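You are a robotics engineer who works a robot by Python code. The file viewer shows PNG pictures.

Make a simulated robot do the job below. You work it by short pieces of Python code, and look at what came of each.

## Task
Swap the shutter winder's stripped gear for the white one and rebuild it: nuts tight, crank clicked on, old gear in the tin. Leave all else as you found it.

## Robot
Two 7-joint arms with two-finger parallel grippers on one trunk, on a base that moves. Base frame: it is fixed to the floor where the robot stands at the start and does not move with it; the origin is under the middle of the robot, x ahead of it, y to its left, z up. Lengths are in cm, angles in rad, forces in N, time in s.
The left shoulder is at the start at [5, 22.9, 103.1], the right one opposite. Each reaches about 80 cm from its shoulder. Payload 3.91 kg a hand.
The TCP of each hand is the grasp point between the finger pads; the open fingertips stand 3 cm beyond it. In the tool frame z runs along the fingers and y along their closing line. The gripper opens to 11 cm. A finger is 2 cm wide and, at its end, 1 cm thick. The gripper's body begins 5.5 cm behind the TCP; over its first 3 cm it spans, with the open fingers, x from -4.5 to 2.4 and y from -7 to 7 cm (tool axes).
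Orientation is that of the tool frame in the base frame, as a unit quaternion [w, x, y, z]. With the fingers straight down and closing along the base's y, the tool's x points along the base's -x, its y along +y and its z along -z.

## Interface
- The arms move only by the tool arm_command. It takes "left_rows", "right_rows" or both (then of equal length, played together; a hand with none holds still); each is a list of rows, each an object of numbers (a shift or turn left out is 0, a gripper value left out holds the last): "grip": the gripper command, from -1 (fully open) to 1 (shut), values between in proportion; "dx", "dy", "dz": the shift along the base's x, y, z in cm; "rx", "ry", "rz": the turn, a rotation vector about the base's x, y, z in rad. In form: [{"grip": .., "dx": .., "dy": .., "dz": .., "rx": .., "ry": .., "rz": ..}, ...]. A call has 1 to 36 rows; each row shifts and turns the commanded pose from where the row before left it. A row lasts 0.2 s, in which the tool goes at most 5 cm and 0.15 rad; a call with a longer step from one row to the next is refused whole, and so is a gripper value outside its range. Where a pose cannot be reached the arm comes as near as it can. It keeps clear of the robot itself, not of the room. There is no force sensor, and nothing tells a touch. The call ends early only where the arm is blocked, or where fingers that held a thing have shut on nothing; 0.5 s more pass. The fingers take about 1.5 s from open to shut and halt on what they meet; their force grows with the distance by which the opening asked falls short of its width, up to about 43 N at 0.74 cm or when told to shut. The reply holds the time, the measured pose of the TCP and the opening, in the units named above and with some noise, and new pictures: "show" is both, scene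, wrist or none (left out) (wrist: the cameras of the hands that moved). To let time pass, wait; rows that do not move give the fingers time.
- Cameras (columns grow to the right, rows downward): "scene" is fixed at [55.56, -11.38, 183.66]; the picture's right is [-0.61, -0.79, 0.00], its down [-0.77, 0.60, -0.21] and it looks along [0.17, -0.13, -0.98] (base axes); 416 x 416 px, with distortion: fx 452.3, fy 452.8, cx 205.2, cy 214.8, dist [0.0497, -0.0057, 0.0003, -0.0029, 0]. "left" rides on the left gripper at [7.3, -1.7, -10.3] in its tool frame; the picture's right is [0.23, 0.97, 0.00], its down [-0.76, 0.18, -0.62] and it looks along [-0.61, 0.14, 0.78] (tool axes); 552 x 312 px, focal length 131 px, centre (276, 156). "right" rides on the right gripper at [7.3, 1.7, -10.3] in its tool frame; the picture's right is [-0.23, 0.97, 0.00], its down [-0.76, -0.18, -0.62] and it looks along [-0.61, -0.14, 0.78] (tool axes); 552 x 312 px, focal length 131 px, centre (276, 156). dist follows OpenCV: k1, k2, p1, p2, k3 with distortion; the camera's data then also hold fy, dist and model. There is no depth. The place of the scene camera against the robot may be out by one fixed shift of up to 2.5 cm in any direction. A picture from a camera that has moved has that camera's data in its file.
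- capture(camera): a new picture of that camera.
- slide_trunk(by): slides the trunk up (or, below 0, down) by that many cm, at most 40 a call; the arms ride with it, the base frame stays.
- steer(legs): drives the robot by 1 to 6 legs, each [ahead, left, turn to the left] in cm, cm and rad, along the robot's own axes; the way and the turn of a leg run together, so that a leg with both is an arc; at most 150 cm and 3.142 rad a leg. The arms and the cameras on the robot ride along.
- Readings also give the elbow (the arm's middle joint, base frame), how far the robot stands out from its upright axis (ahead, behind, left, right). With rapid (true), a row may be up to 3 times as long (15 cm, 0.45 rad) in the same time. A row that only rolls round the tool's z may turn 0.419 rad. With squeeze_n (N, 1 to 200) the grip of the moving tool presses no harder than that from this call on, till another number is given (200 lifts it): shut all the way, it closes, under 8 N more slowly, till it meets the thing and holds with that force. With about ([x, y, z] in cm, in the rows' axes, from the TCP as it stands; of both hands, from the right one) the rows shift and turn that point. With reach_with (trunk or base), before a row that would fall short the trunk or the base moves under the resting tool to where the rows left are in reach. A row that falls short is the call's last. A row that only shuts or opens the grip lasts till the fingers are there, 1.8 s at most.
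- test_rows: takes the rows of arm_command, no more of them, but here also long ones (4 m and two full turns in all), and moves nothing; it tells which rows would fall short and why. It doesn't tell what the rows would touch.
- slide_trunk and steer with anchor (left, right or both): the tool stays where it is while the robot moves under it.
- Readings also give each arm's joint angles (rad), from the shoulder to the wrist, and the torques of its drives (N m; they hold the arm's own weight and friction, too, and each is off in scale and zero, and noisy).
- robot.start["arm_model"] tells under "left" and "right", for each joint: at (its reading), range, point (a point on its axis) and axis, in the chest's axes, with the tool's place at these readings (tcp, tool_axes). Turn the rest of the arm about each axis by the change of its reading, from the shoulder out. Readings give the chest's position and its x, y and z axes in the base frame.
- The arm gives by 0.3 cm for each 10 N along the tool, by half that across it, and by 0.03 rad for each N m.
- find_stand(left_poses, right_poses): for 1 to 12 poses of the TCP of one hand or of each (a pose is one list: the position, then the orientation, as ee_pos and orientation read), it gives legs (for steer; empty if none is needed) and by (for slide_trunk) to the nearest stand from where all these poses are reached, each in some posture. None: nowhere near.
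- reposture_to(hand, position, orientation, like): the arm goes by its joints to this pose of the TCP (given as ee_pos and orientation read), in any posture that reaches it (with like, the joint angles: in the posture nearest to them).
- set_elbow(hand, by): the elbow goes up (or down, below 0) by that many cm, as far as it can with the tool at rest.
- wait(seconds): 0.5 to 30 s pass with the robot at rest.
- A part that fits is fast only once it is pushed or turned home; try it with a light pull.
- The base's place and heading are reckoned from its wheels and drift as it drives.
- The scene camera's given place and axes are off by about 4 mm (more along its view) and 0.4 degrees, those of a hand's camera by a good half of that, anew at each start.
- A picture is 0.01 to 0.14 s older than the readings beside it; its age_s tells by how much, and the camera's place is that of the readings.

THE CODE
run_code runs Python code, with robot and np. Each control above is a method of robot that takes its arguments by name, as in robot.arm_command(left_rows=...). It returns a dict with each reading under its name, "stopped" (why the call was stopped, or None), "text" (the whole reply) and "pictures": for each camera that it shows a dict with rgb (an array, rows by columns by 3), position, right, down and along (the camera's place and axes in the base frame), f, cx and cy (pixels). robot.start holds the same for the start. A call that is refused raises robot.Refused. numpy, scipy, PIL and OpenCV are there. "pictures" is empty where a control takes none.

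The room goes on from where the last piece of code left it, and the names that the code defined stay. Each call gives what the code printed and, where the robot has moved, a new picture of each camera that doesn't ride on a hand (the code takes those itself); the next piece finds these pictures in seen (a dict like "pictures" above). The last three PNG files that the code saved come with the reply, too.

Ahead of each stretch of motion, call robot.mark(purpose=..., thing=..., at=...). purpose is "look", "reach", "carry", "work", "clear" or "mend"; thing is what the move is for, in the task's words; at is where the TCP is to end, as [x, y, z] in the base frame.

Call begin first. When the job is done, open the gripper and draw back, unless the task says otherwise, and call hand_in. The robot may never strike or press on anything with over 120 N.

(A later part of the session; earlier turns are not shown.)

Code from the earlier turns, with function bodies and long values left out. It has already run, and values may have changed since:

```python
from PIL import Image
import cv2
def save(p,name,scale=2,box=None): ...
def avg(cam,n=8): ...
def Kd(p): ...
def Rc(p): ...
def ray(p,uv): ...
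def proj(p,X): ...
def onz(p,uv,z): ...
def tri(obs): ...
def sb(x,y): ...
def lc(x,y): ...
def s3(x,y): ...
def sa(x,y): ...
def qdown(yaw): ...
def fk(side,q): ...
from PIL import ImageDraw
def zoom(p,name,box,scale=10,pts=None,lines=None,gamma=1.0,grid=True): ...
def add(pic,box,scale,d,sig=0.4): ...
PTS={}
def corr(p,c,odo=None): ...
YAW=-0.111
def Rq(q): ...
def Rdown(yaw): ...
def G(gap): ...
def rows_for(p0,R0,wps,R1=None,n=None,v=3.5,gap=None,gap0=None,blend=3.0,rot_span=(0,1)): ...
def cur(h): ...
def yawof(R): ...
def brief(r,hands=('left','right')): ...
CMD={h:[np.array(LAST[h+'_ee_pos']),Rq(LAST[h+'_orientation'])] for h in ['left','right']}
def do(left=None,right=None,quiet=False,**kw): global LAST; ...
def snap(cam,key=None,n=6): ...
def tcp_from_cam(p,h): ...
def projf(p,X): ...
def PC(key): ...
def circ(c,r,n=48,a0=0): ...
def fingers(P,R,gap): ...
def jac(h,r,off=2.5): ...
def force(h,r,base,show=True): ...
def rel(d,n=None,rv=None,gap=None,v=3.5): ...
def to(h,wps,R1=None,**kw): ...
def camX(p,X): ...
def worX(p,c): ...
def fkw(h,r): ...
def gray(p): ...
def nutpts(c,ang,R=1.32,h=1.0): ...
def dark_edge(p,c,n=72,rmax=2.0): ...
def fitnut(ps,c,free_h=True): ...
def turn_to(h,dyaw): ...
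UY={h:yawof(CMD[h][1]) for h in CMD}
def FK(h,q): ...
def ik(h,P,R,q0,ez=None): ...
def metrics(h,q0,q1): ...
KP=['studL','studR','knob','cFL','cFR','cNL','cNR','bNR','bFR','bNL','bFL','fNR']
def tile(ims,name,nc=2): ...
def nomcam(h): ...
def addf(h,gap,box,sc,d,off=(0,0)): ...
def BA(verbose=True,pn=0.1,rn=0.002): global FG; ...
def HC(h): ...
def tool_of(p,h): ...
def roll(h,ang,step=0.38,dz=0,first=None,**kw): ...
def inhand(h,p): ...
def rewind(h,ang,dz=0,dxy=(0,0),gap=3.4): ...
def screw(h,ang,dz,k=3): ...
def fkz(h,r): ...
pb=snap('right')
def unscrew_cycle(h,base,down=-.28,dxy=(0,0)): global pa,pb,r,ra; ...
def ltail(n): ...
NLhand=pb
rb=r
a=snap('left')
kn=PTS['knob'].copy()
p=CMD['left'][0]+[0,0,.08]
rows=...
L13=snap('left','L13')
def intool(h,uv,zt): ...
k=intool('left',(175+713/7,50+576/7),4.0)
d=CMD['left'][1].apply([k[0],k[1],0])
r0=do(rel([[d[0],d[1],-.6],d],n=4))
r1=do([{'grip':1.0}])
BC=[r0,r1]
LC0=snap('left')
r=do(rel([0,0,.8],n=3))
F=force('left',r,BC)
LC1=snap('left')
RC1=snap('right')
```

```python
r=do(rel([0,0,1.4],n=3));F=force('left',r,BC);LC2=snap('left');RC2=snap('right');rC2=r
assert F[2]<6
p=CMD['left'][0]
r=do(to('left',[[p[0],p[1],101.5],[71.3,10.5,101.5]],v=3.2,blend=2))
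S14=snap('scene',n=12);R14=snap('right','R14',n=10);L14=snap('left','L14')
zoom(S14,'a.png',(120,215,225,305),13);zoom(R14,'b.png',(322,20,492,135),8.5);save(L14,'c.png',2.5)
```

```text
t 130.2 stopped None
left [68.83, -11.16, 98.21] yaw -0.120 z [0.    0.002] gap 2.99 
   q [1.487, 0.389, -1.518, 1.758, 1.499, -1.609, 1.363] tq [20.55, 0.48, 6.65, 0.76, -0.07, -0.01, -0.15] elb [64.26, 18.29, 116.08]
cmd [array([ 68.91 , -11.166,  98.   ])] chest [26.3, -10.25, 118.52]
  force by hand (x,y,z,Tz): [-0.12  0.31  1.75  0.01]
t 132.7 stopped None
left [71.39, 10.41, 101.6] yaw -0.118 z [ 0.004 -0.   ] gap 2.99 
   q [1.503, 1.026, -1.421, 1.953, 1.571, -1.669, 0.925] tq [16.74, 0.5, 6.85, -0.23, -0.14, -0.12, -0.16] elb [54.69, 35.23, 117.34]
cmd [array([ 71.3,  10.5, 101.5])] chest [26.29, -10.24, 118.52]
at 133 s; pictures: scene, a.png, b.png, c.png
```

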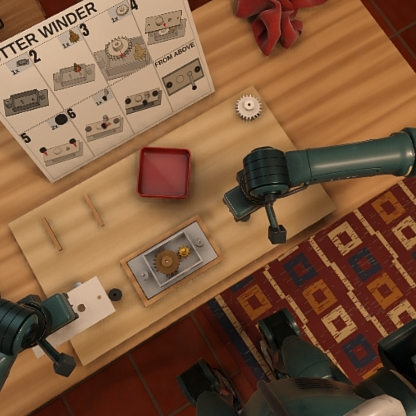

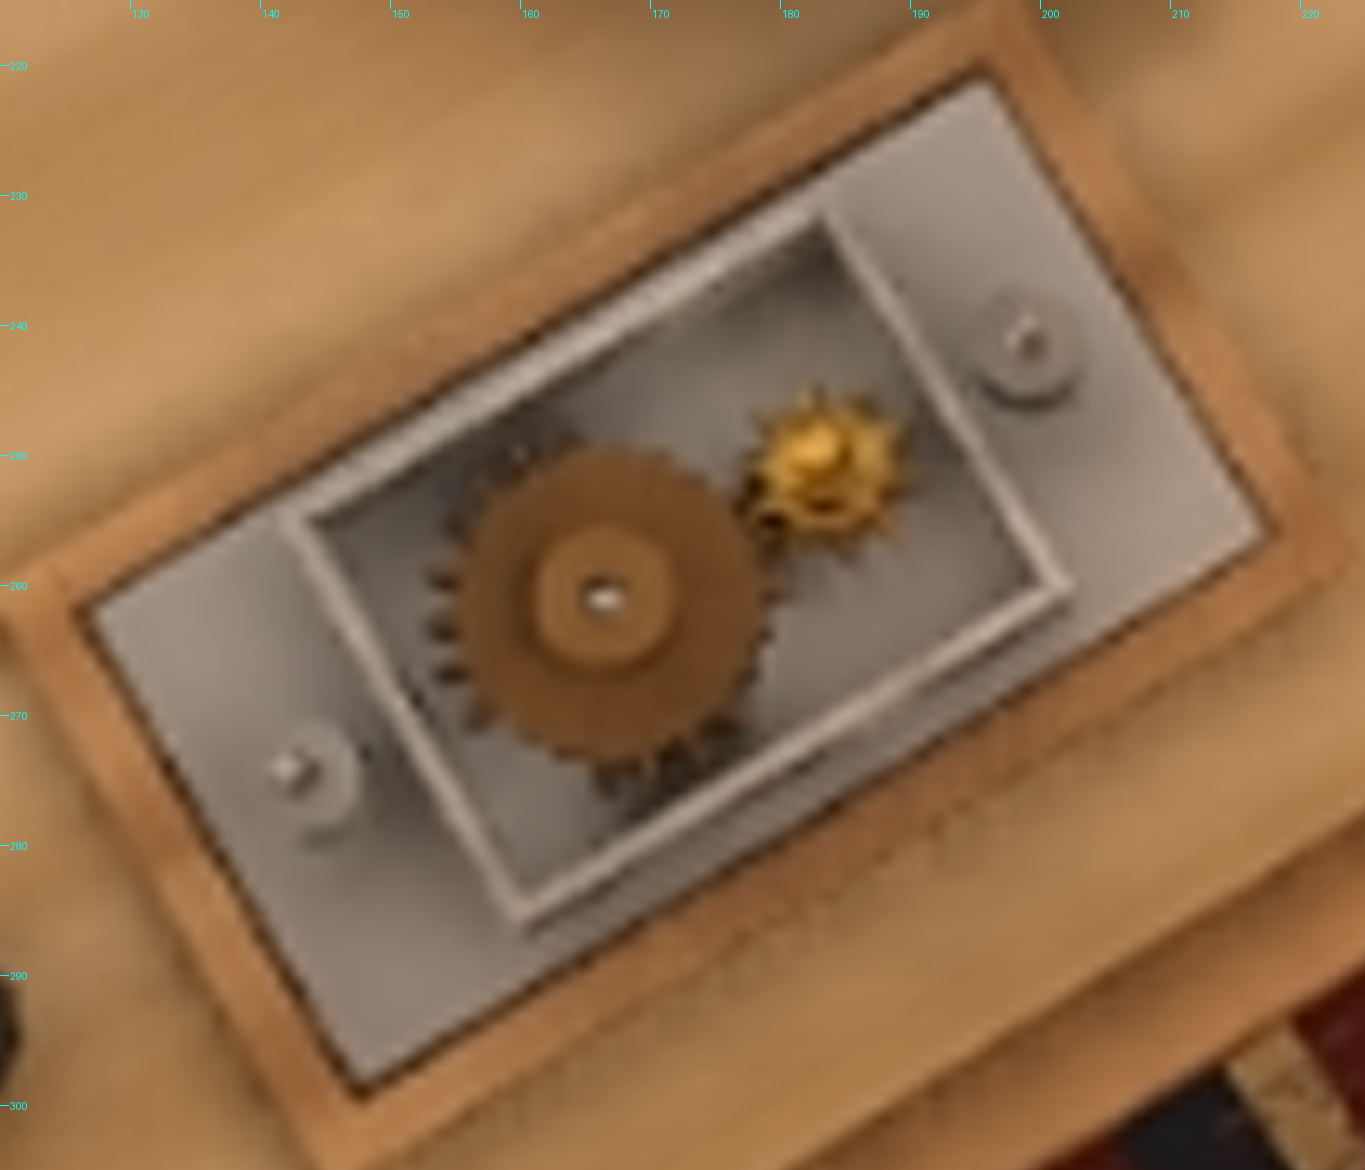

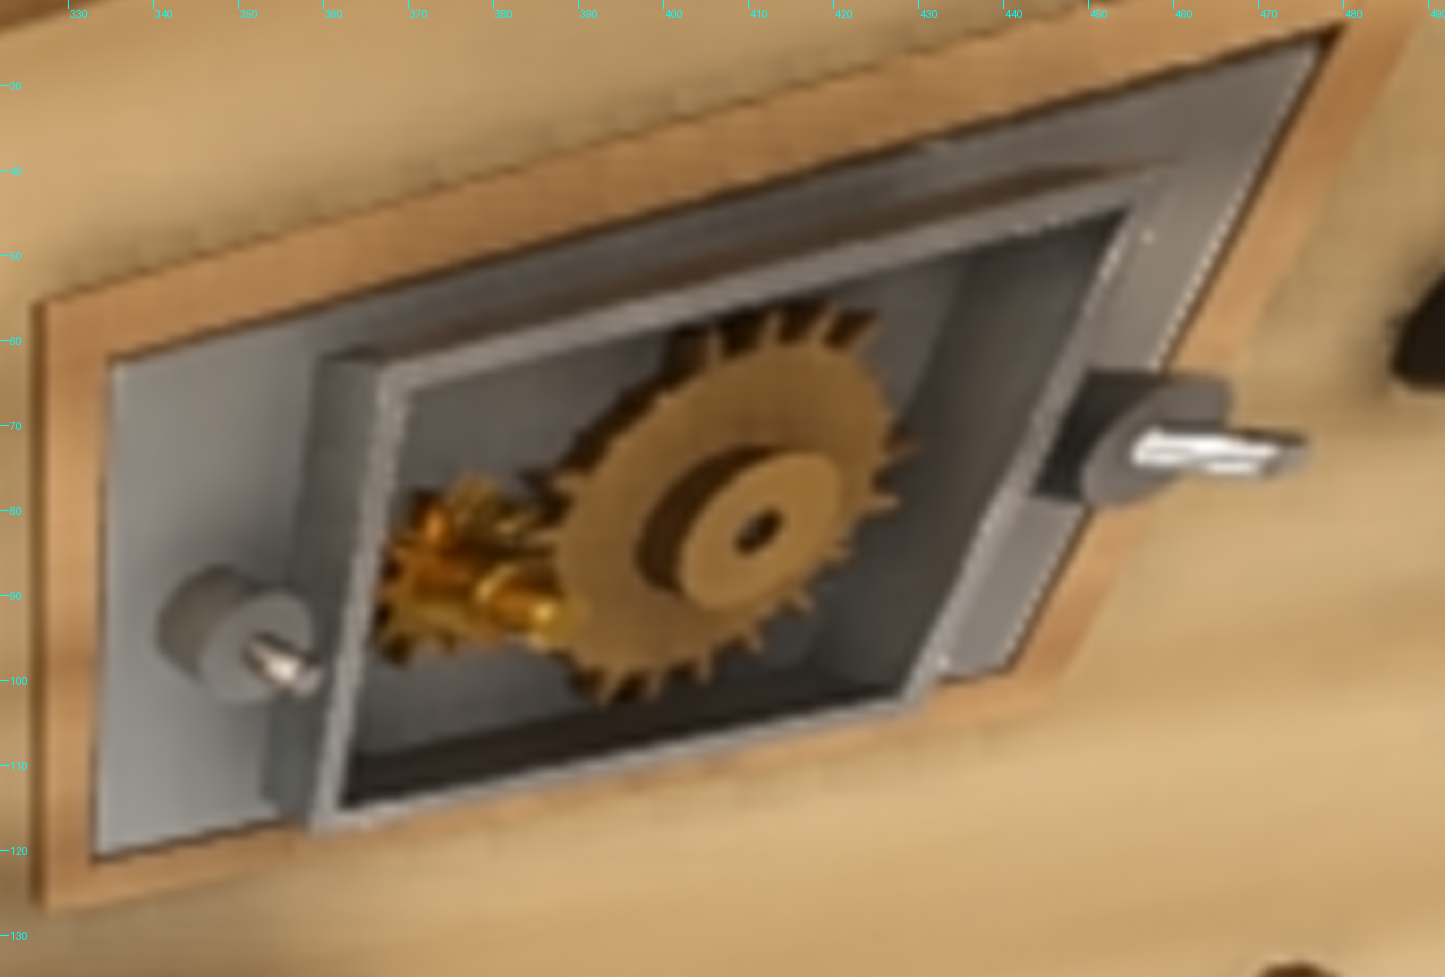

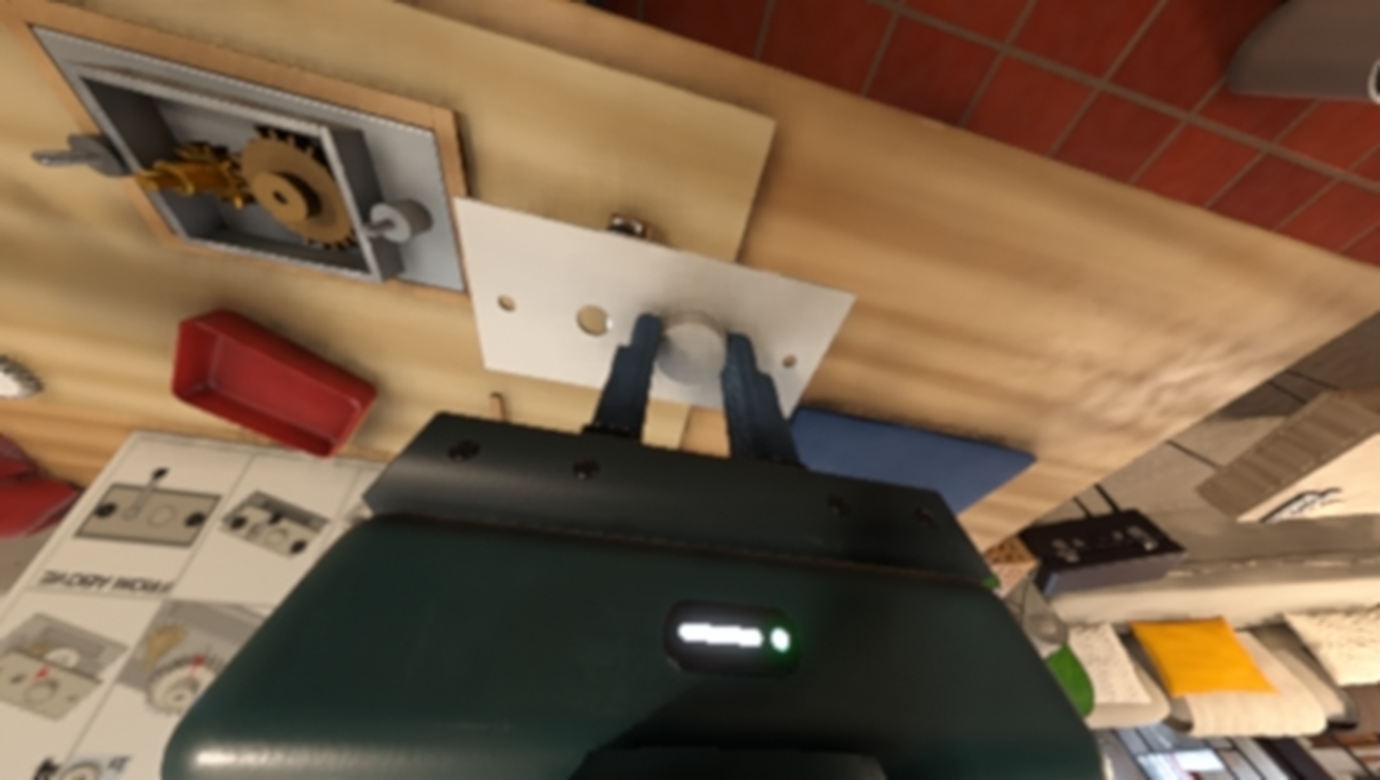

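```python
add('R14',(322,20),8.5,dict(ax=(759,530),bNR=(109,362),bFR=(94,857),bNL=(1328,35),fNR=(45,302),bFL=(1008,668),wFR=(308,832),studR=(308,680),studL=(1288,452),sh=(556,612)))
add('S',(120,215),13,dict(ax=(605,596),wFR=(826,196),sh=(818,449)),.3)
add('L14',(-.5,-.5),2.5,dict(ax=(278,196),bNR=(32,26),bNL=(433,129),bFL=(463,290),studR=(42,157),studL=(372,229)),.6)
BA(False)
for k in ['ax','wFR','sh','gear','studR','studL']: print(k,PTS[k])
def ortho(p,c,half,ppc=60,yaw=YAW):
    n=int(2*half*ppc);t=(np.arange(n)+.5)/ppc-half
    u=np.array([np.cos(yaw),np.sin(yaw),0]);v=np.array([-np.sin(yaw),np.cos(yaw),0])
    X=np.array(c)[None,None]-t[:,None,None]*u-t[None,:,None]*v
    uv=projf(p,X.reshape(-1,3)).reshape(n,n,2).astype(np.float32)
    a=cv2.remap(np.asarray(p['rgb'],np.float32),uv[...,0],uv[...,1],cv2.INTER_CUBIC)
    im=Image.fromarray(np.clip(a,0,255).astype(np.uint8));d=ImageDraw.Draw(im);d.line([n/2-6,n/2,n/2+6,n/2],fill=(0,255,0));d.line([n/2,n/2-6,n/2,n/2+6],fill=(0,255,0));return im
ax=PTS['ax'];g=PTS['gear']
def gl(c): return [circ(c,1.1),circ(c-[0,0,1.0],1.1),circ(c-[0,0,1.0],2.35),circ(c-[0,0,1.0],2.85),circ(c-[0,0,1.9],2.85)]
zoom(PC('R14'),'a.png',(352,40,452,120),13,lines=gl(ax));zoom(PC('R10'),'b.png',(55,125,145,195),14,lines=gl(g))
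```

```text
scene [5.802 0.739 0.294] [ 0.047 -1.218 -0.397] +- [0.414 0.466 0.237]
left [-1.578 -1.523  2.733] [-0.014 -0.189  0.014] +- [0.037 0.056 0.073]
right [-0.902  0.166  1.995] [ 0.333  0.059 -0.246] +- [0.036 0.053 0.078]
{'L8': [-0.05, -0.05, -0.0], 'R10': [-0.0, -0.04, 0.02], 'L11': [-0.1, 0.02, 0.04], 'R11': [-0.02, 0.0, -0.03], 'R14': [-0.01, -0.01, -0.03], 'L14': [-0.04, 0.11, -0.09]}
finger [0.953 0.077 3.008]
rms 0.6064628809227584 fing 0.7033227541785617 [('S', 'cNL', array([-0.8, -0.2])), ('L14', 'studL', array([-2.1,  0.3]))]
ax [ 68.929 -11.688  92.025]
wFR [ 71.979 -18.33   91.841]
sh [ 68.477 -15.65   93.616]
gear [ 85.692 -46.727  91.247]
studR [ 68.129 -19.382  93.819]
studL [69.542 -6.256 93.885]
at 133 s; pictures: a.png, b.png
```

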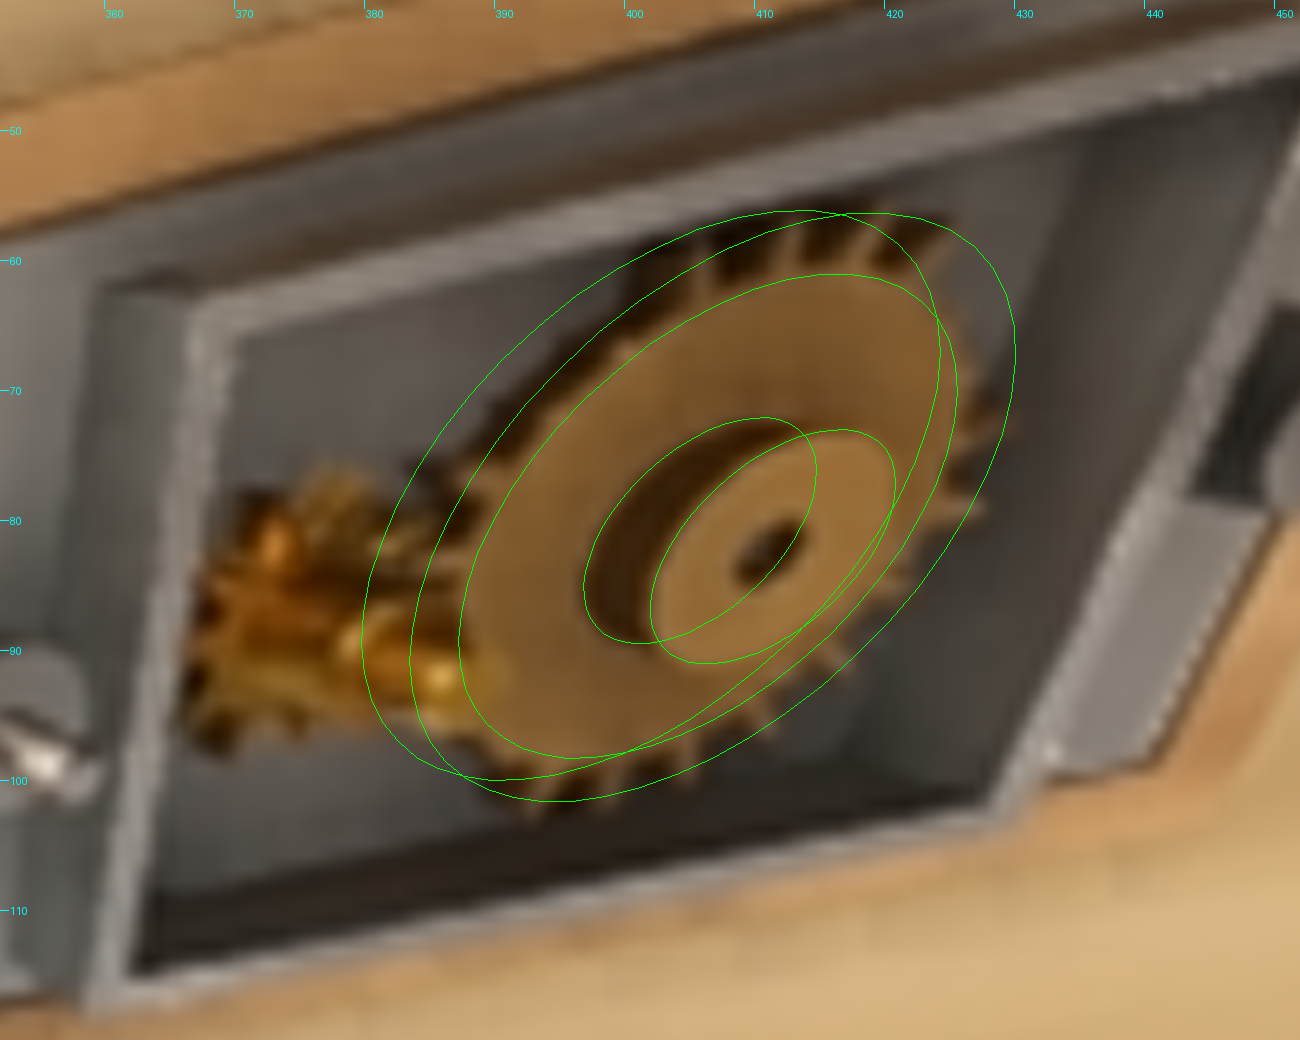

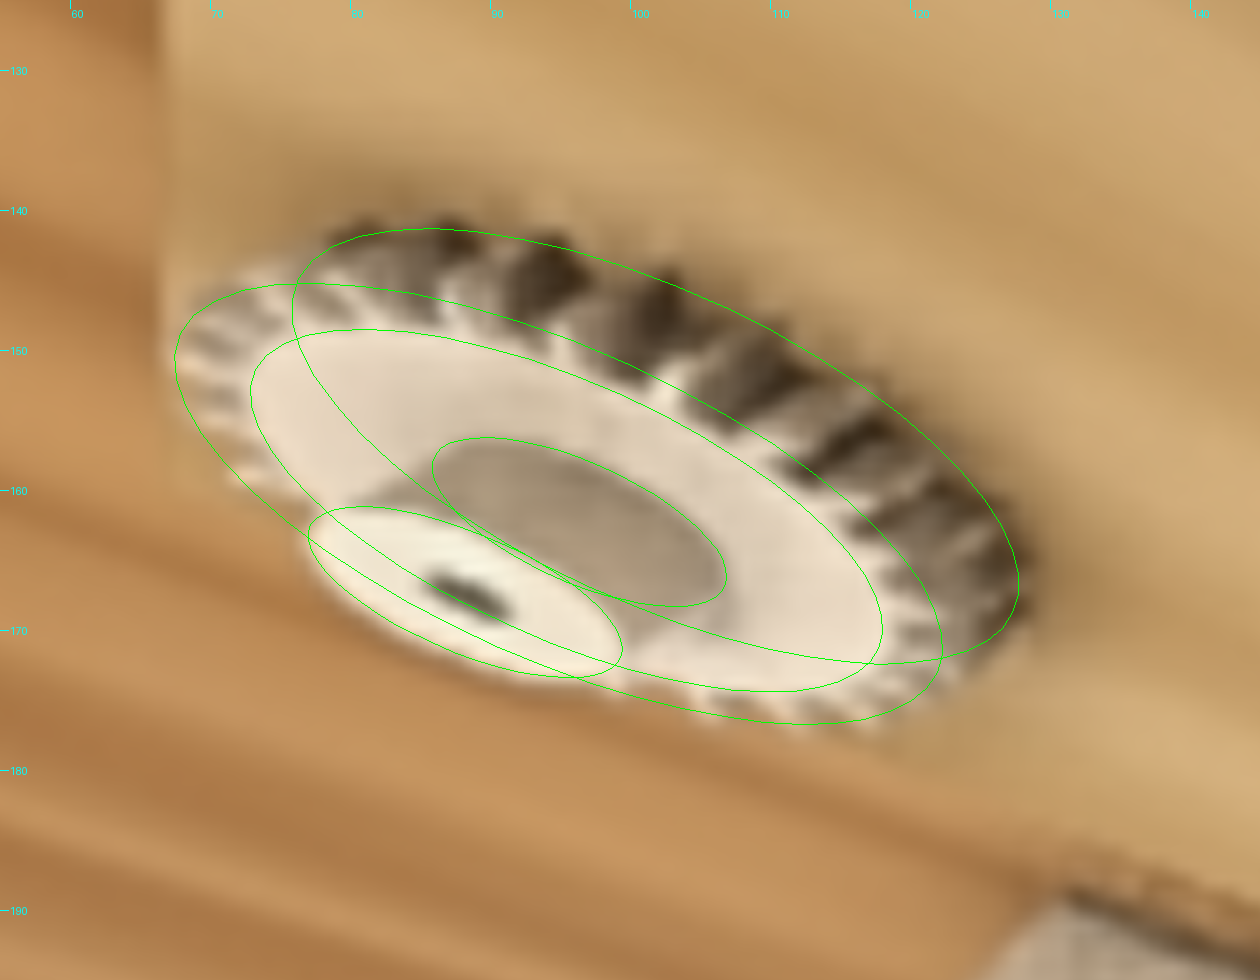

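```python
robot.mark(purpose='reach',thing='stripped gear',at=[float(ax[0]),float(ax[1]),94.2])
GY=0.8
t=np.array([ax[0]-.05,ax[1],97.2])
rows=to('right',[[t[0],t[1],100.5],t],[0,0,GY-UY['right']],gap=3.3,v=3.2,blend=2.5);UY['right']=GY
r=do(right=rows)
R15=snap('right','R15',n=10);L15=snap('left')
zoom(R15,'a.png',(205,50,345,180),10,pts=[PTS[k] for k in ['ax','studR','studL','bNR','bFR','bNL','bFL']])
```

```text
t 135.1 stopped None
right [68.83, -11.65, 97.24] yaw 0.799 z [-0.001  0.002] gap 3.3 
   q [1.595, 0.157, -1.674, 1.574, -1.545, 1.471, -2.642] tq [14.63, 0.27, 4.35, 0.31, -0.03, -0.11, -0.01] elb [58.87, -39.9, 119.03]
cmd [array([ 68.879, -11.688,  97.2  ])] chest [26.31, -10.23, 118.55]
at 135 s; pictures: scene, a.png
```

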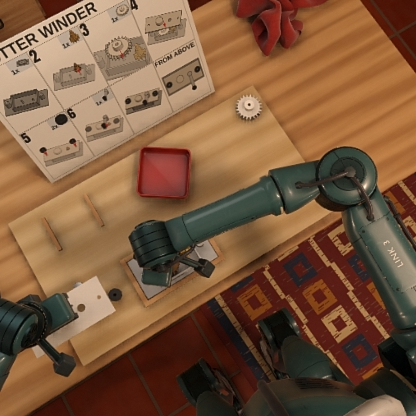

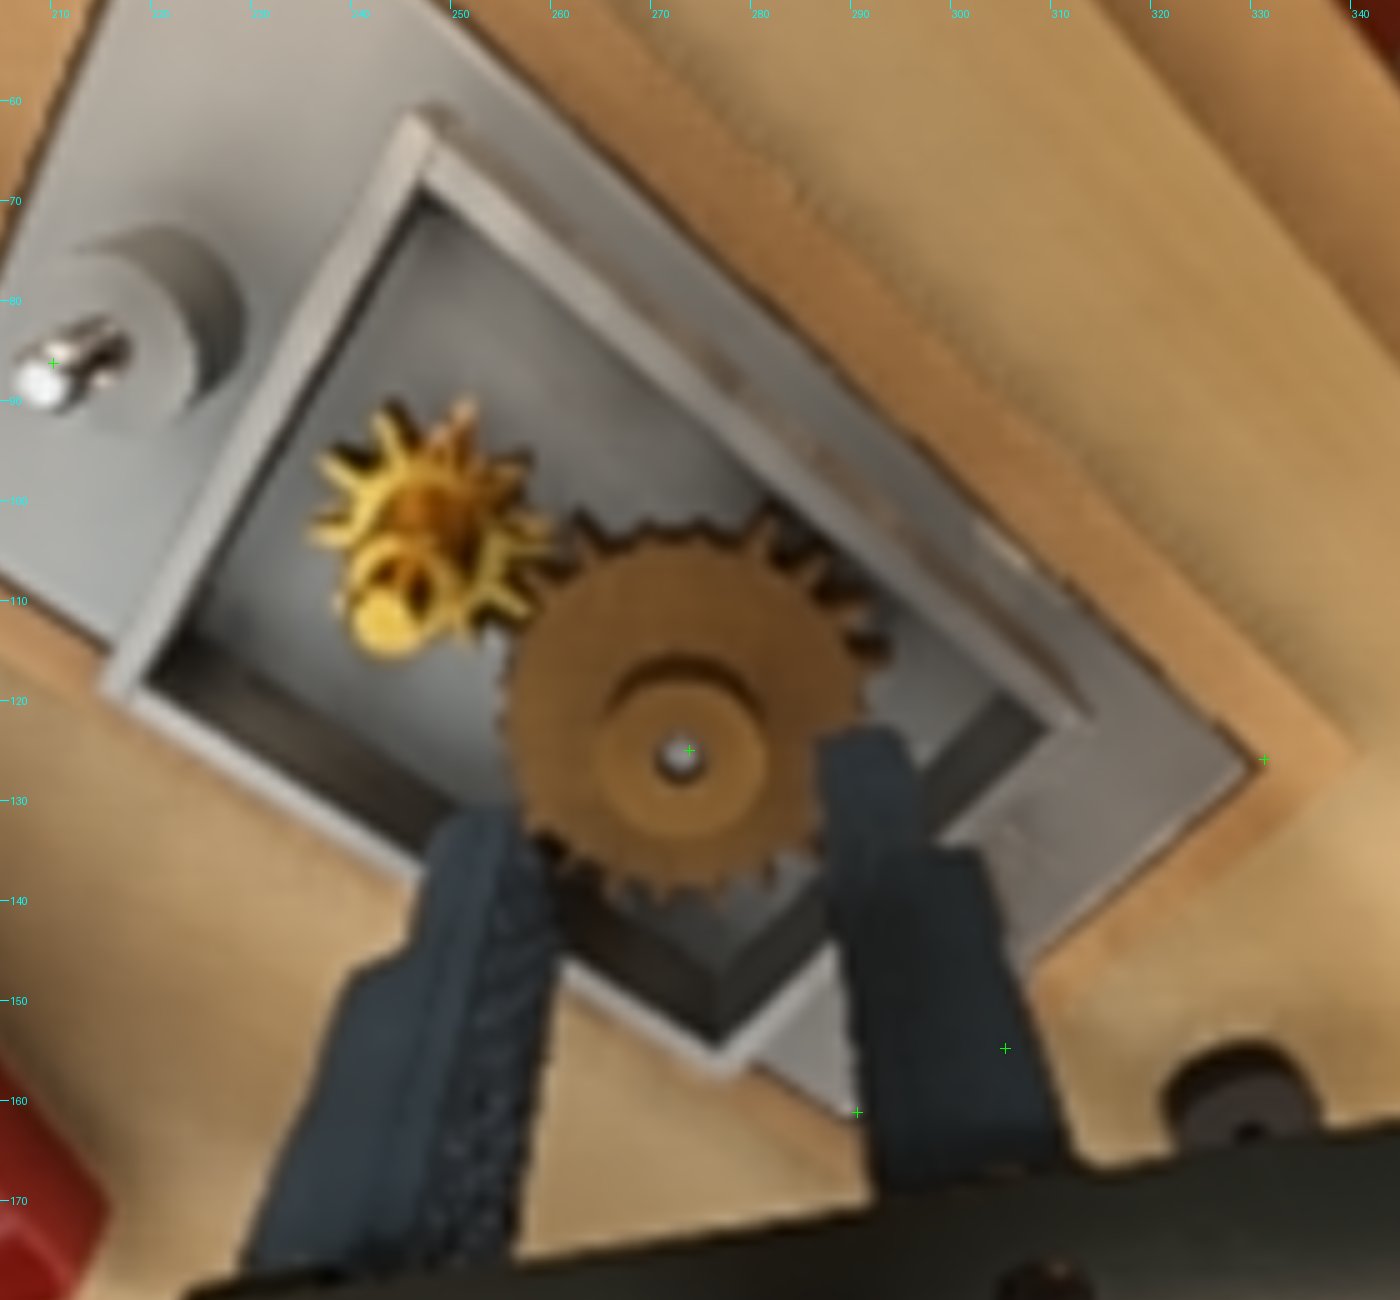

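```python
add('R15',(205,50),10,dict(ax=(682,759),studR=(42,385),wFR=(100,693),bNL=(1253,768),sh=(385,626),wFL=(722,1080),wNR=(415,108)))
add('R14',(322,20),8.5,dict(wFL=(918,711),wNR=(383,366)))
BA(False)
for k in ['ax','wFR','sh','studR']: print(k,PTS[k])
P,R=tool_of(PC('R15'),'right');print(P)
k=intool('right',(205+68.2,50+75.9),P[2]-PTS['ax'][2]);print(k)
d=CMD['right'][1].apply([k[0],k[1],0]);d[2]=PTS['ax'][2]+2.17-P[2];print(d)
r0=do(right=rel([[d[0],d[1],-.6],d],n=5))
RG_=snap('right')
r1=do(right=[{'grip':1.0}]);force('right',r1,r0);BG=[r0,r1]
GEAR=[CMD['right'][0].copy(),UY['right']];RG0=snap('right','RG0',n=10);LG0=snap('left')
zoom(RG0,'a.png',(195,55,345,180),9);zoom(LG0,'b.png',(0,0,200,130),7)
```

```text
scene [5.626 0.522 0.413] [ 0.016 -1.222 -0.414] +- [0.412 0.463 0.237]
left [-1.157 -1.382  2.934] [-0.011 -0.194  0.01 ] +- [0.037 0.056 0.073]
right [0.298 0.263 1.677] [ 0.334  0.041 -0.26 ] +- [0.036 0.052 0.077]
{'R10': [0.0, -0.03, 0.02], 'L11': [-0.11, 0.01, 0.04], 'R11': [-0.02, 0.01, -0.03], 'R14': [-0.0, -0.0, -0.04], 'L14': [-0.04, 0.12, -0.08], 'R15': [0.09, -0.14, -0.03]}
finger [0.954 0.079 3.008]
rms 0.6160261895015849 fing 0.7059609518713276 [('S', 'cNL', array([-0.8, -0.2])), ('S', 'wFR', array([-0.1, -0.6])), ('L14', 'studL', array([-2.2,  0.3]))]
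ax [ 68.929 -11.693  92.022]
wFR [ 72.025 -18.339  91.96 ]
sh [ 68.538 -15.657  93.694]
studR [ 68.144 -19.384  93.832]
[ 68.917 -11.659  97.239]
[ 0.047 -0.035  5.217]
[-0.007 -0.058 -3.047]
t 136.3 stopped None
right [68.86, -11.78, 94.05] yaw 0.797 z [-0.001  0.002] gap 3.3 
   q [1.546, 0.154, -1.712, 1.567, -1.592, 1.426, -2.641] tq [14.89, -0.99, 4.42, 0.2, 0.02, -0.12, 0.01] elb [59.2, -39.75, 117.54]
cmd [array([ 68.872, -11.747,  94.153])] chest [26.3, -10.25, 118.55]
t 137.1 stopped None
right [68.87, -11.78, 94.05] yaw 0.797 z [-0.001  0.002] gap 2.01 
   q [1.546, 0.154, -1.712, 1.567, -1.592, 1.426, -2.641] tq [14.73, -0.15, 4.47, 0.36, 0.06, 0.0, -0.02] elb [59.2, -39.75, 117.54]
cmd [array([ 68.872, -11.747,  94.153])] chest [26.3, -10.25, 118.55]
  force by hand (x,y,z,Tz): [-0.32 -0.73  0.47  0.01]
at 137 s; pictures: scene, a.png, b.png
```

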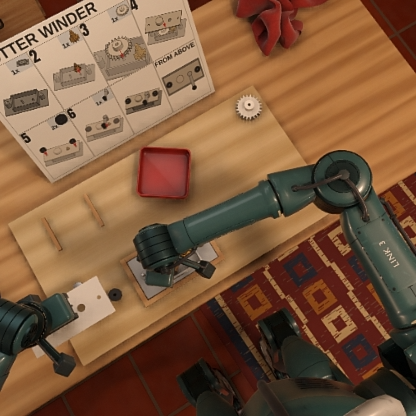

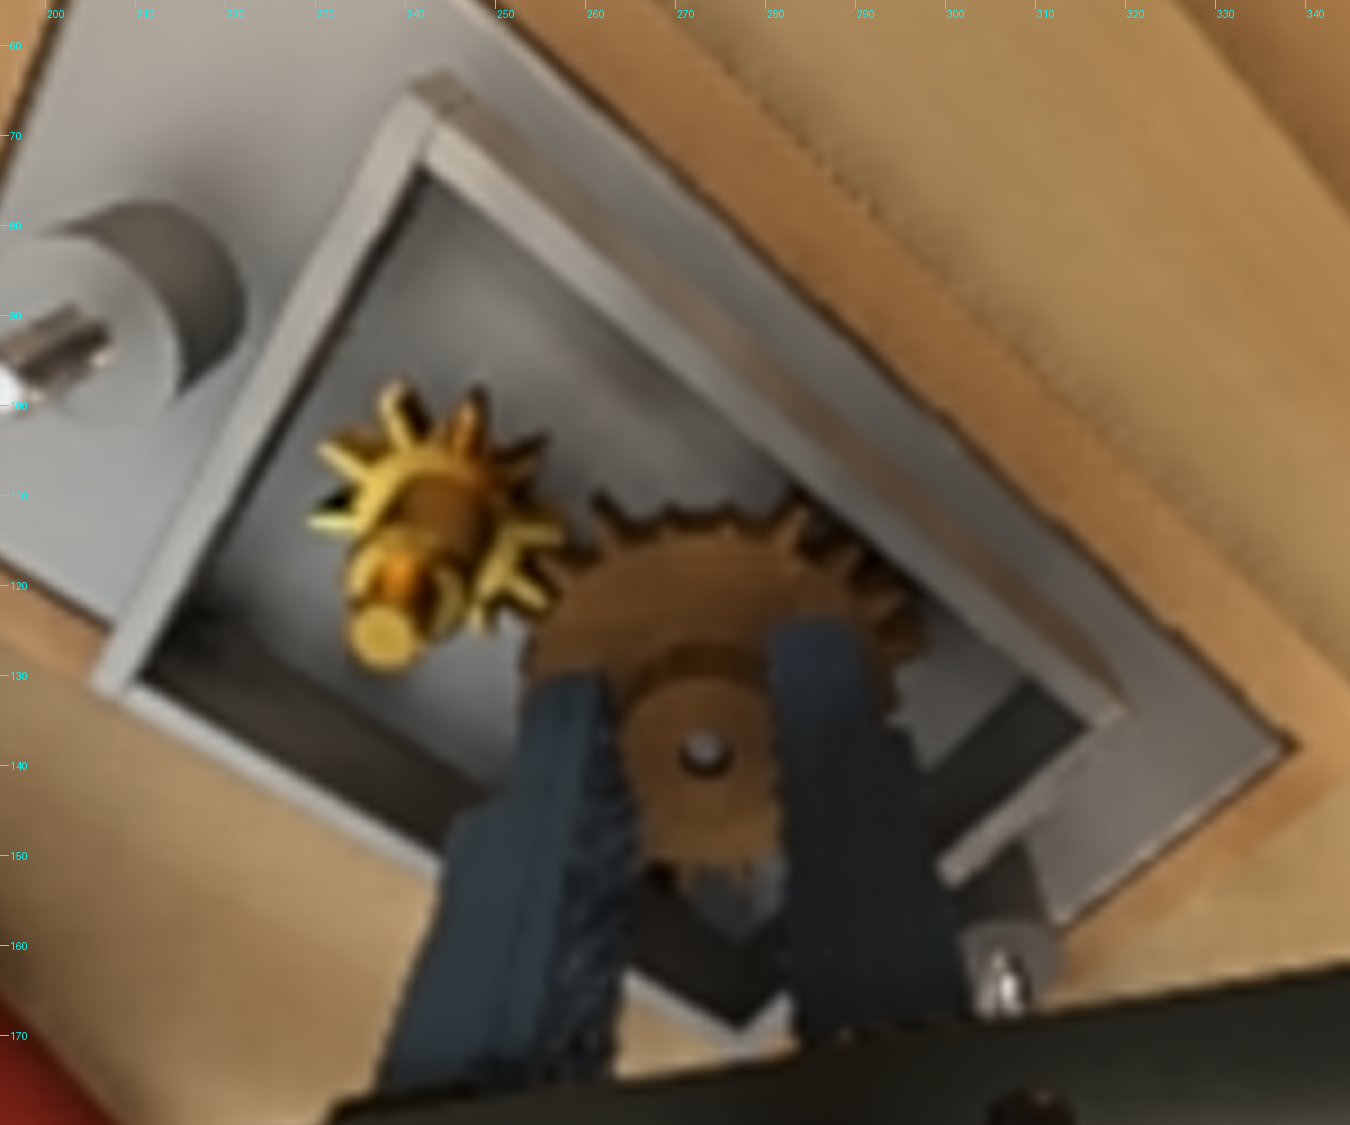

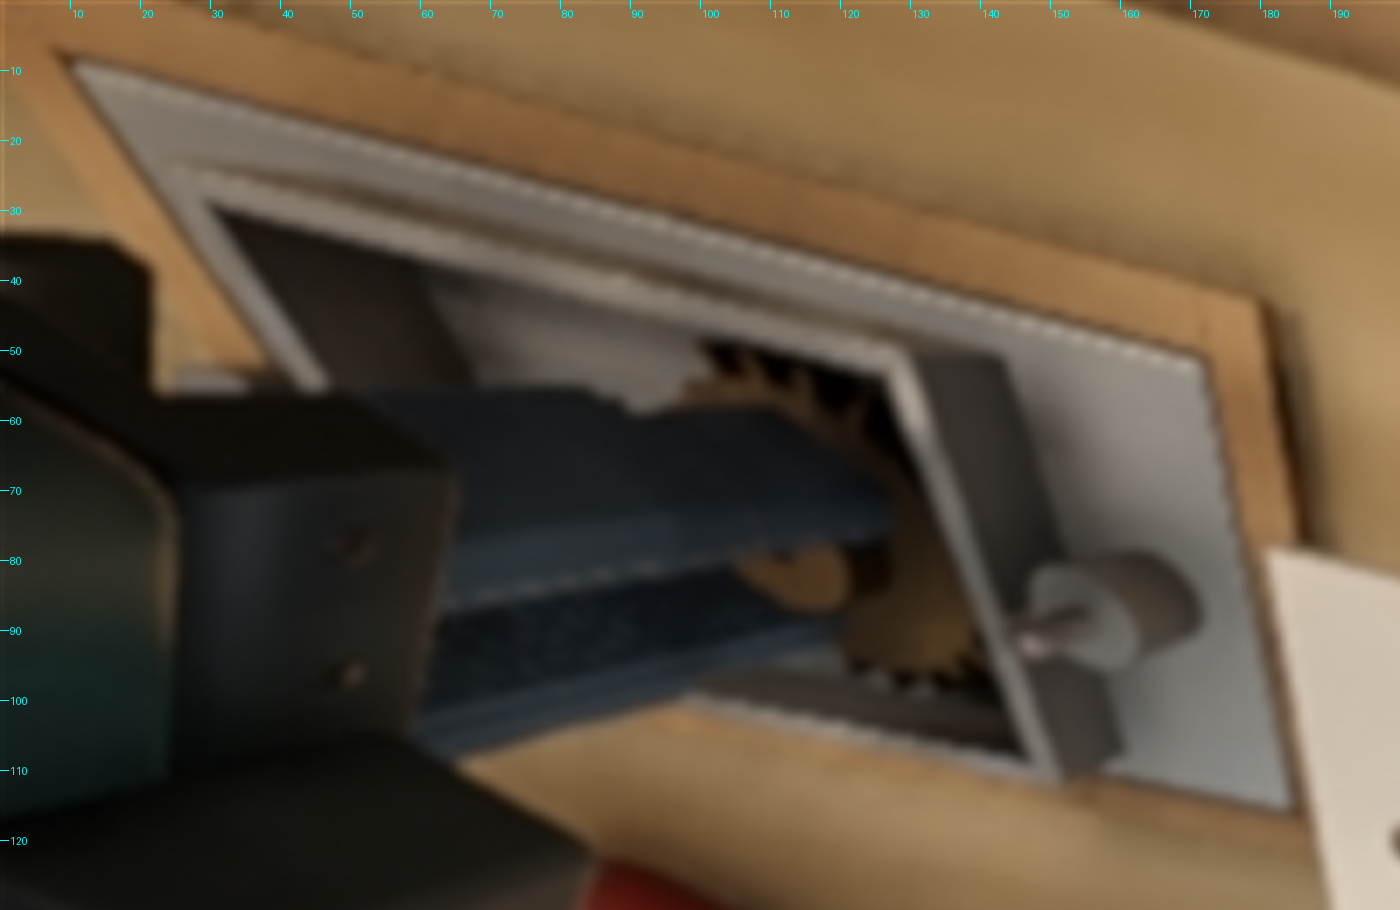

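```python
robot.mark(purpose='carry',thing='stripped gear',at=[84.8,-22.6,93.5])
r=do(right=rel([0,0,2.2],n=6));F=force('right',r,BG);RG2=snap('right','RG2',n=10);LG2=snap('left');rG2=r
zoom(RG2,'a.png',(195,55,345,180),9);zoom(LG2,'b.png',(0,0,200,130),7)
S=PC('S')
for z in [91,92]: print([onz(S,s3(*u),z) for u in [(420,441),(576,446),(565,597),(410,588)]])
tc=np.mean([onz(S,s3(*u),91.6) for u in [(420,441),(576,446),(565,597),(410,588)]],0);print(tc)
rim=np.array([onz(S,s3(*u),91.6) for u in [(420,441),(576,446),(565,597),(410,588),(420,441)]])
zoom(PC('L14'),'c.png',(50,110,170,195),9,lines=[rim])
```

```text
t 138.6 stopped None
right [68.88, -11.78, 96.47] yaw 0.797 z [-0.001  0.002] gap 2.01 
   q [1.581, 0.159, -1.682, 1.576, -1.559, 1.461, -2.641] tq [15.06, 0.23, 4.4, 0.25, 0.09, 0.07, -0.02] elb [59.0, -40.32, 118.71]
cmd [array([ 68.872, -11.747,  96.353])] chest [26.3, -10.25, 118.55]
  force by hand (x,y,z,Tz): [-0.21 -0.84  0.61 -0.02]
[array([ 92.564, -21.86 ,  91.   ]), array([ 85.401, -30.575,  91.   ]), array([ 76.937, -23.15 ,  91.   ]), array([ 84.138, -14.866,  91.   ])]
[array([ 92.177, -21.755,  92.   ]), array([ 85.091, -30.376,  92.   ]), array([ 76.717, -23.032,  92.   ]), array([ 83.842, -14.836,  92.   ])]
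[ 84.578 -22.545  91.6  ]
at 139 s; pictures: scene, a.png, b.png, c.png
```

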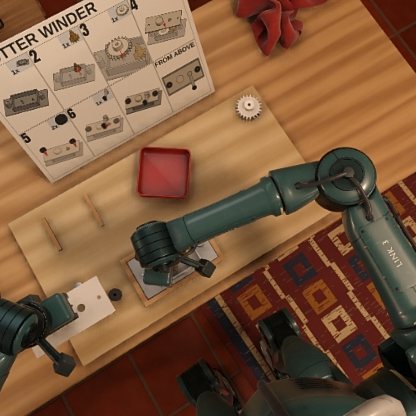

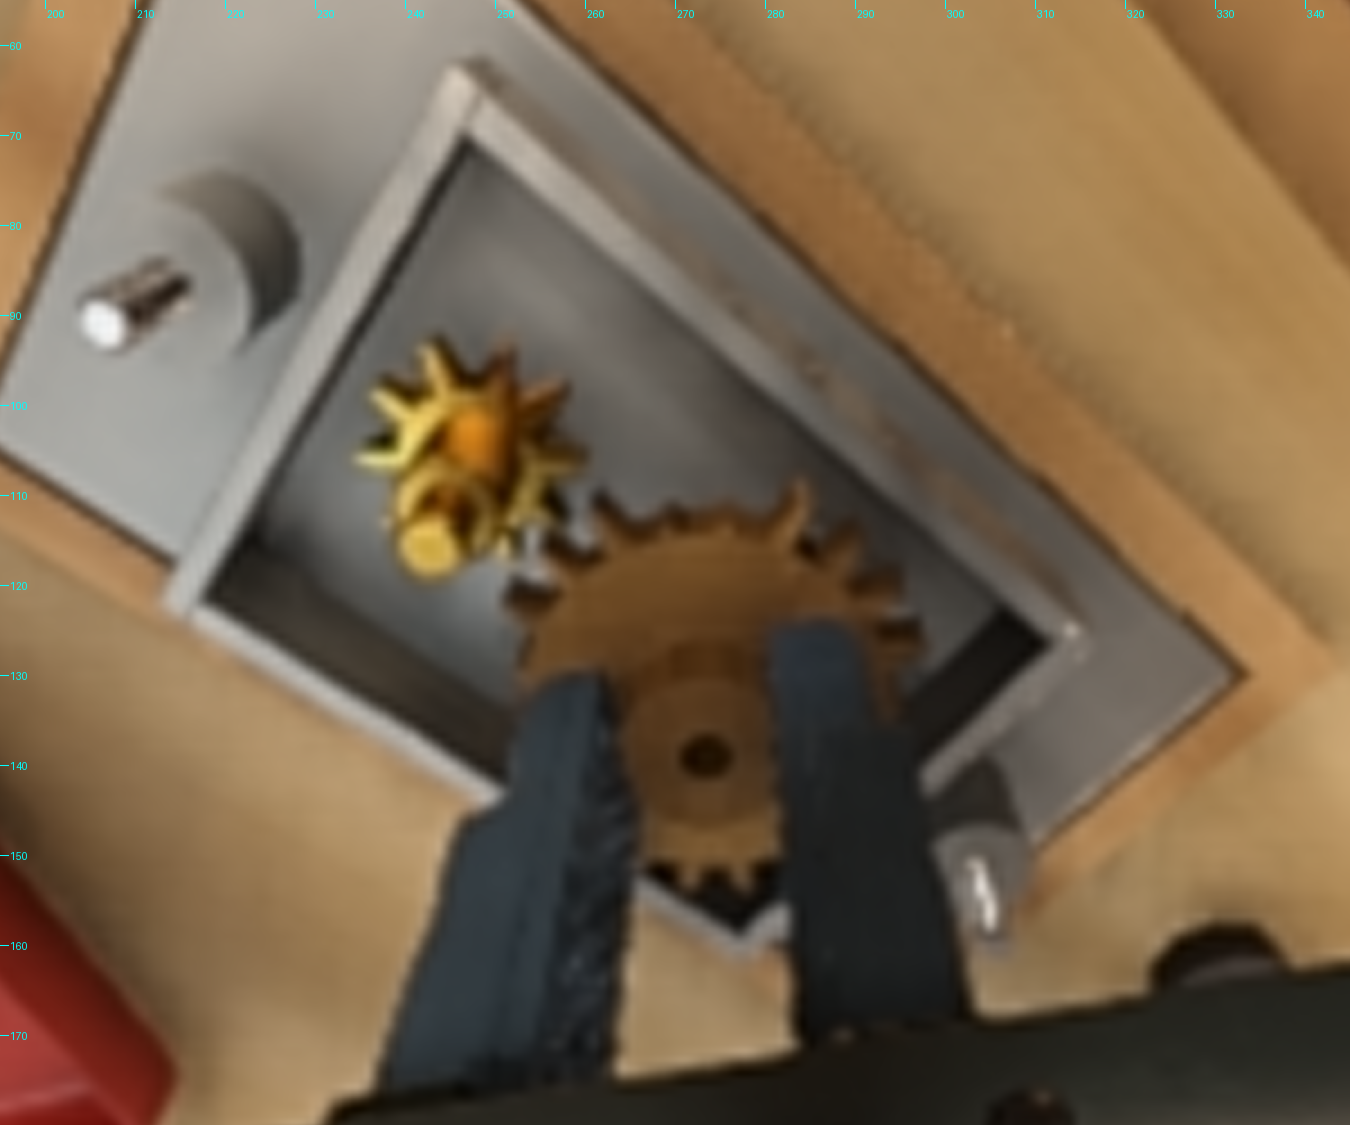

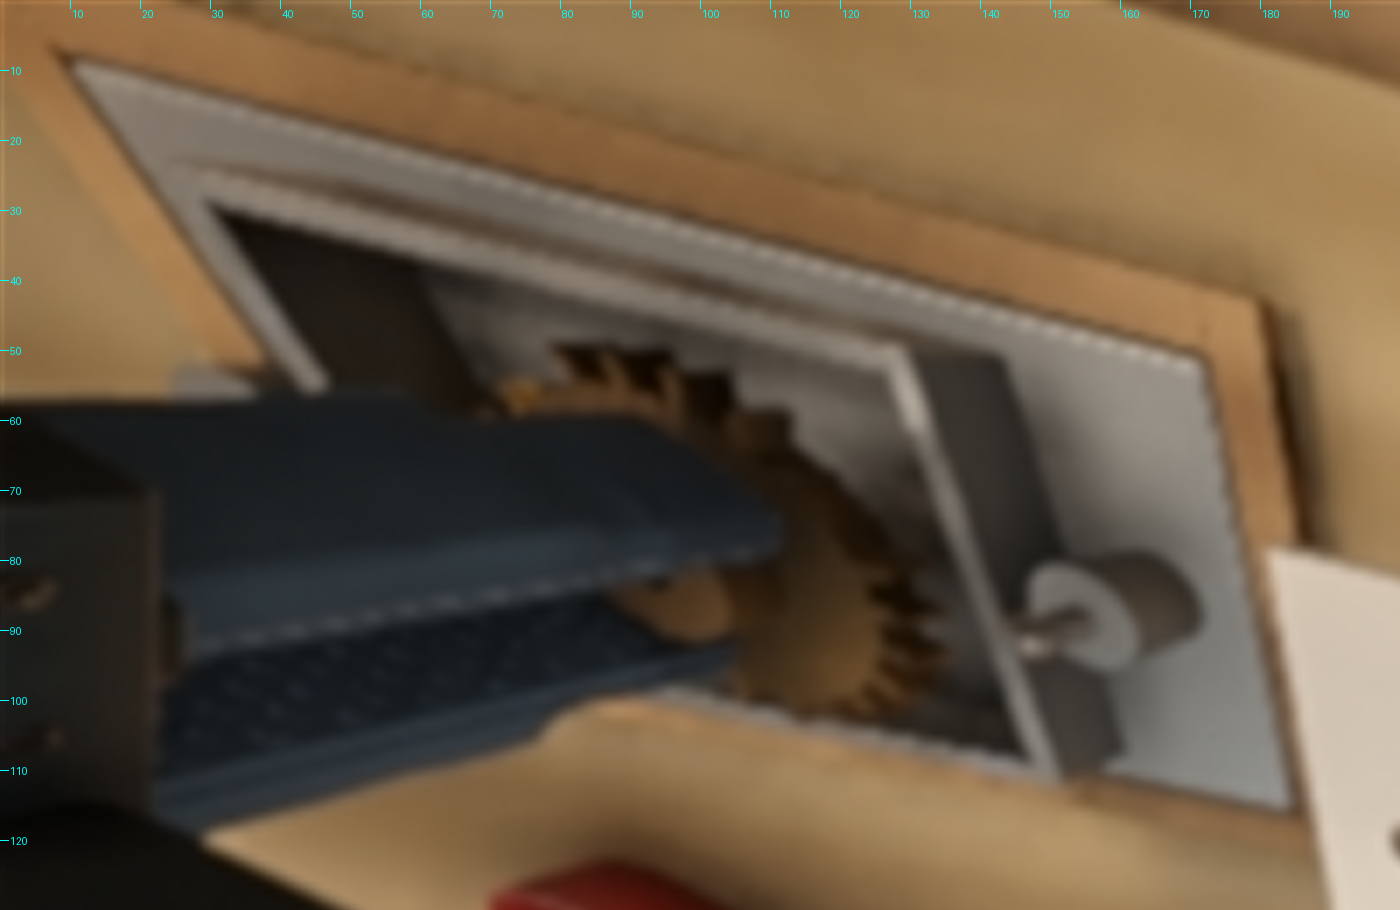

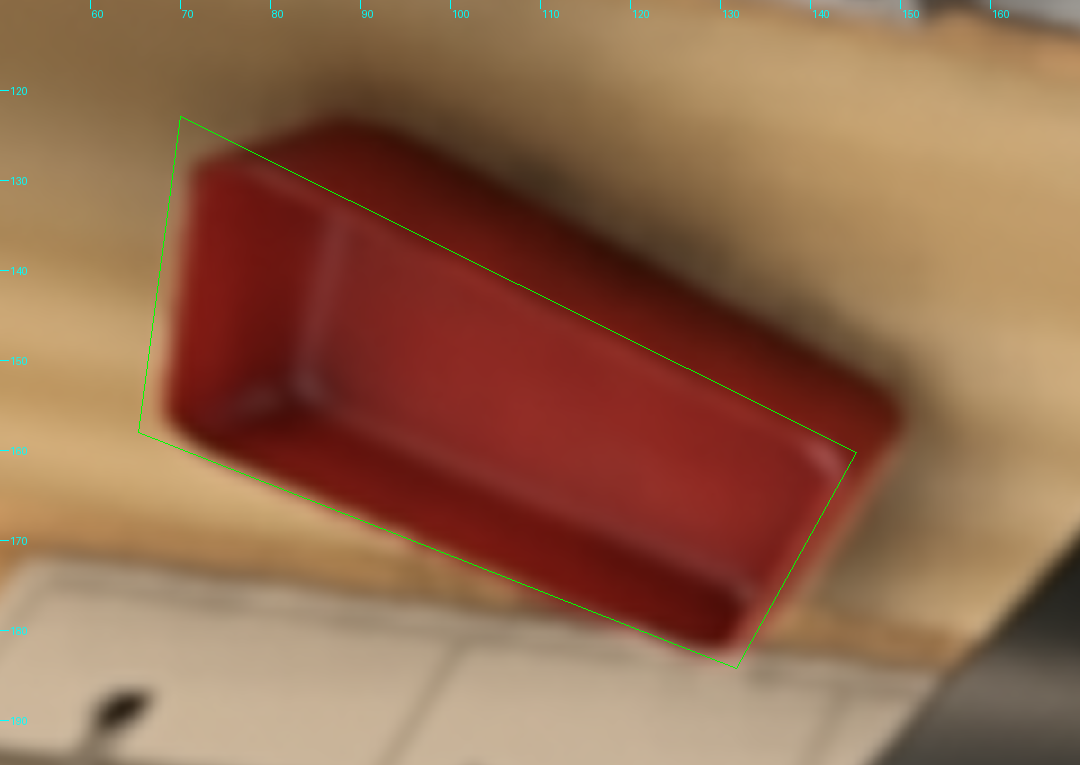

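```python
p=CMD['right'][0]
rows=to('right',[[p[0],p[1],101],[84.1,-22.6,99.5],[84.1,-22.6,94.1]],[0,0,0.05-UY['right']],v=3.2,blend=2.2,rot_span=(.12,.85))
t=robot.test_rows(right_rows=rows)['text'];print(t);assert 'every row' in t
UY['right']=.05
rb=do(right=rows)
r=do(right=rel([0,0,-.55],n=2),quiet=True);F=force('right',r,rb)
for i in range(5):
    if F[2]<-2.0: break
    r=do(right=[dict(dz=-.15)],quiet=True);F=force('right',r,rb)
brief(r,['right']);print(CMD['right'][0])
a=snap('right');save(a,'a.png',2.5);S16=snap('scene',n=12);zoom(S16,'b.png',(120,215,225,305),13);L16=snap('left','L16');zoom(L16,'c.png',(0,0,200,130),7)
```

```text
every row is in reach
t 141.4 stopped None
right [84.14, -22.64, 94.03] yaw 0.050 z [-0.004 -0.002] gap 2.01 
   q [1.518, 0.122, -1.679, 0.881, -1.539, 1.454, -2.546] tq [18.16, 0.08, 3.21, 0.27, 0.07, -0.1, -0.04] elb [59.03, -38.73, 116.64]
cmd [array([ 84.1, -22.6,  94.1])] chest [26.3, -10.25, 118.55]
  force by hand (x,y,z,Tz): [ 0.42  0.07 -2.33 -0.03]
t 142.3 stopped None
right [84.14, -22.8, 93.84] yaw 0.050 z [-0.002  0.002] gap 2.01 
   q [1.511, 0.122, -1.679, 0.88, -1.541, 1.445, -2.548] tq [16.64, 0.02, 2.98, 0.13, -0.02, -0.15, -0.01] elb [59.38, -38.94, 116.67]
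[ 84.1  -22.6   93.55]
at 142 s; pictures: scene, a.png, b.png, c.png
```

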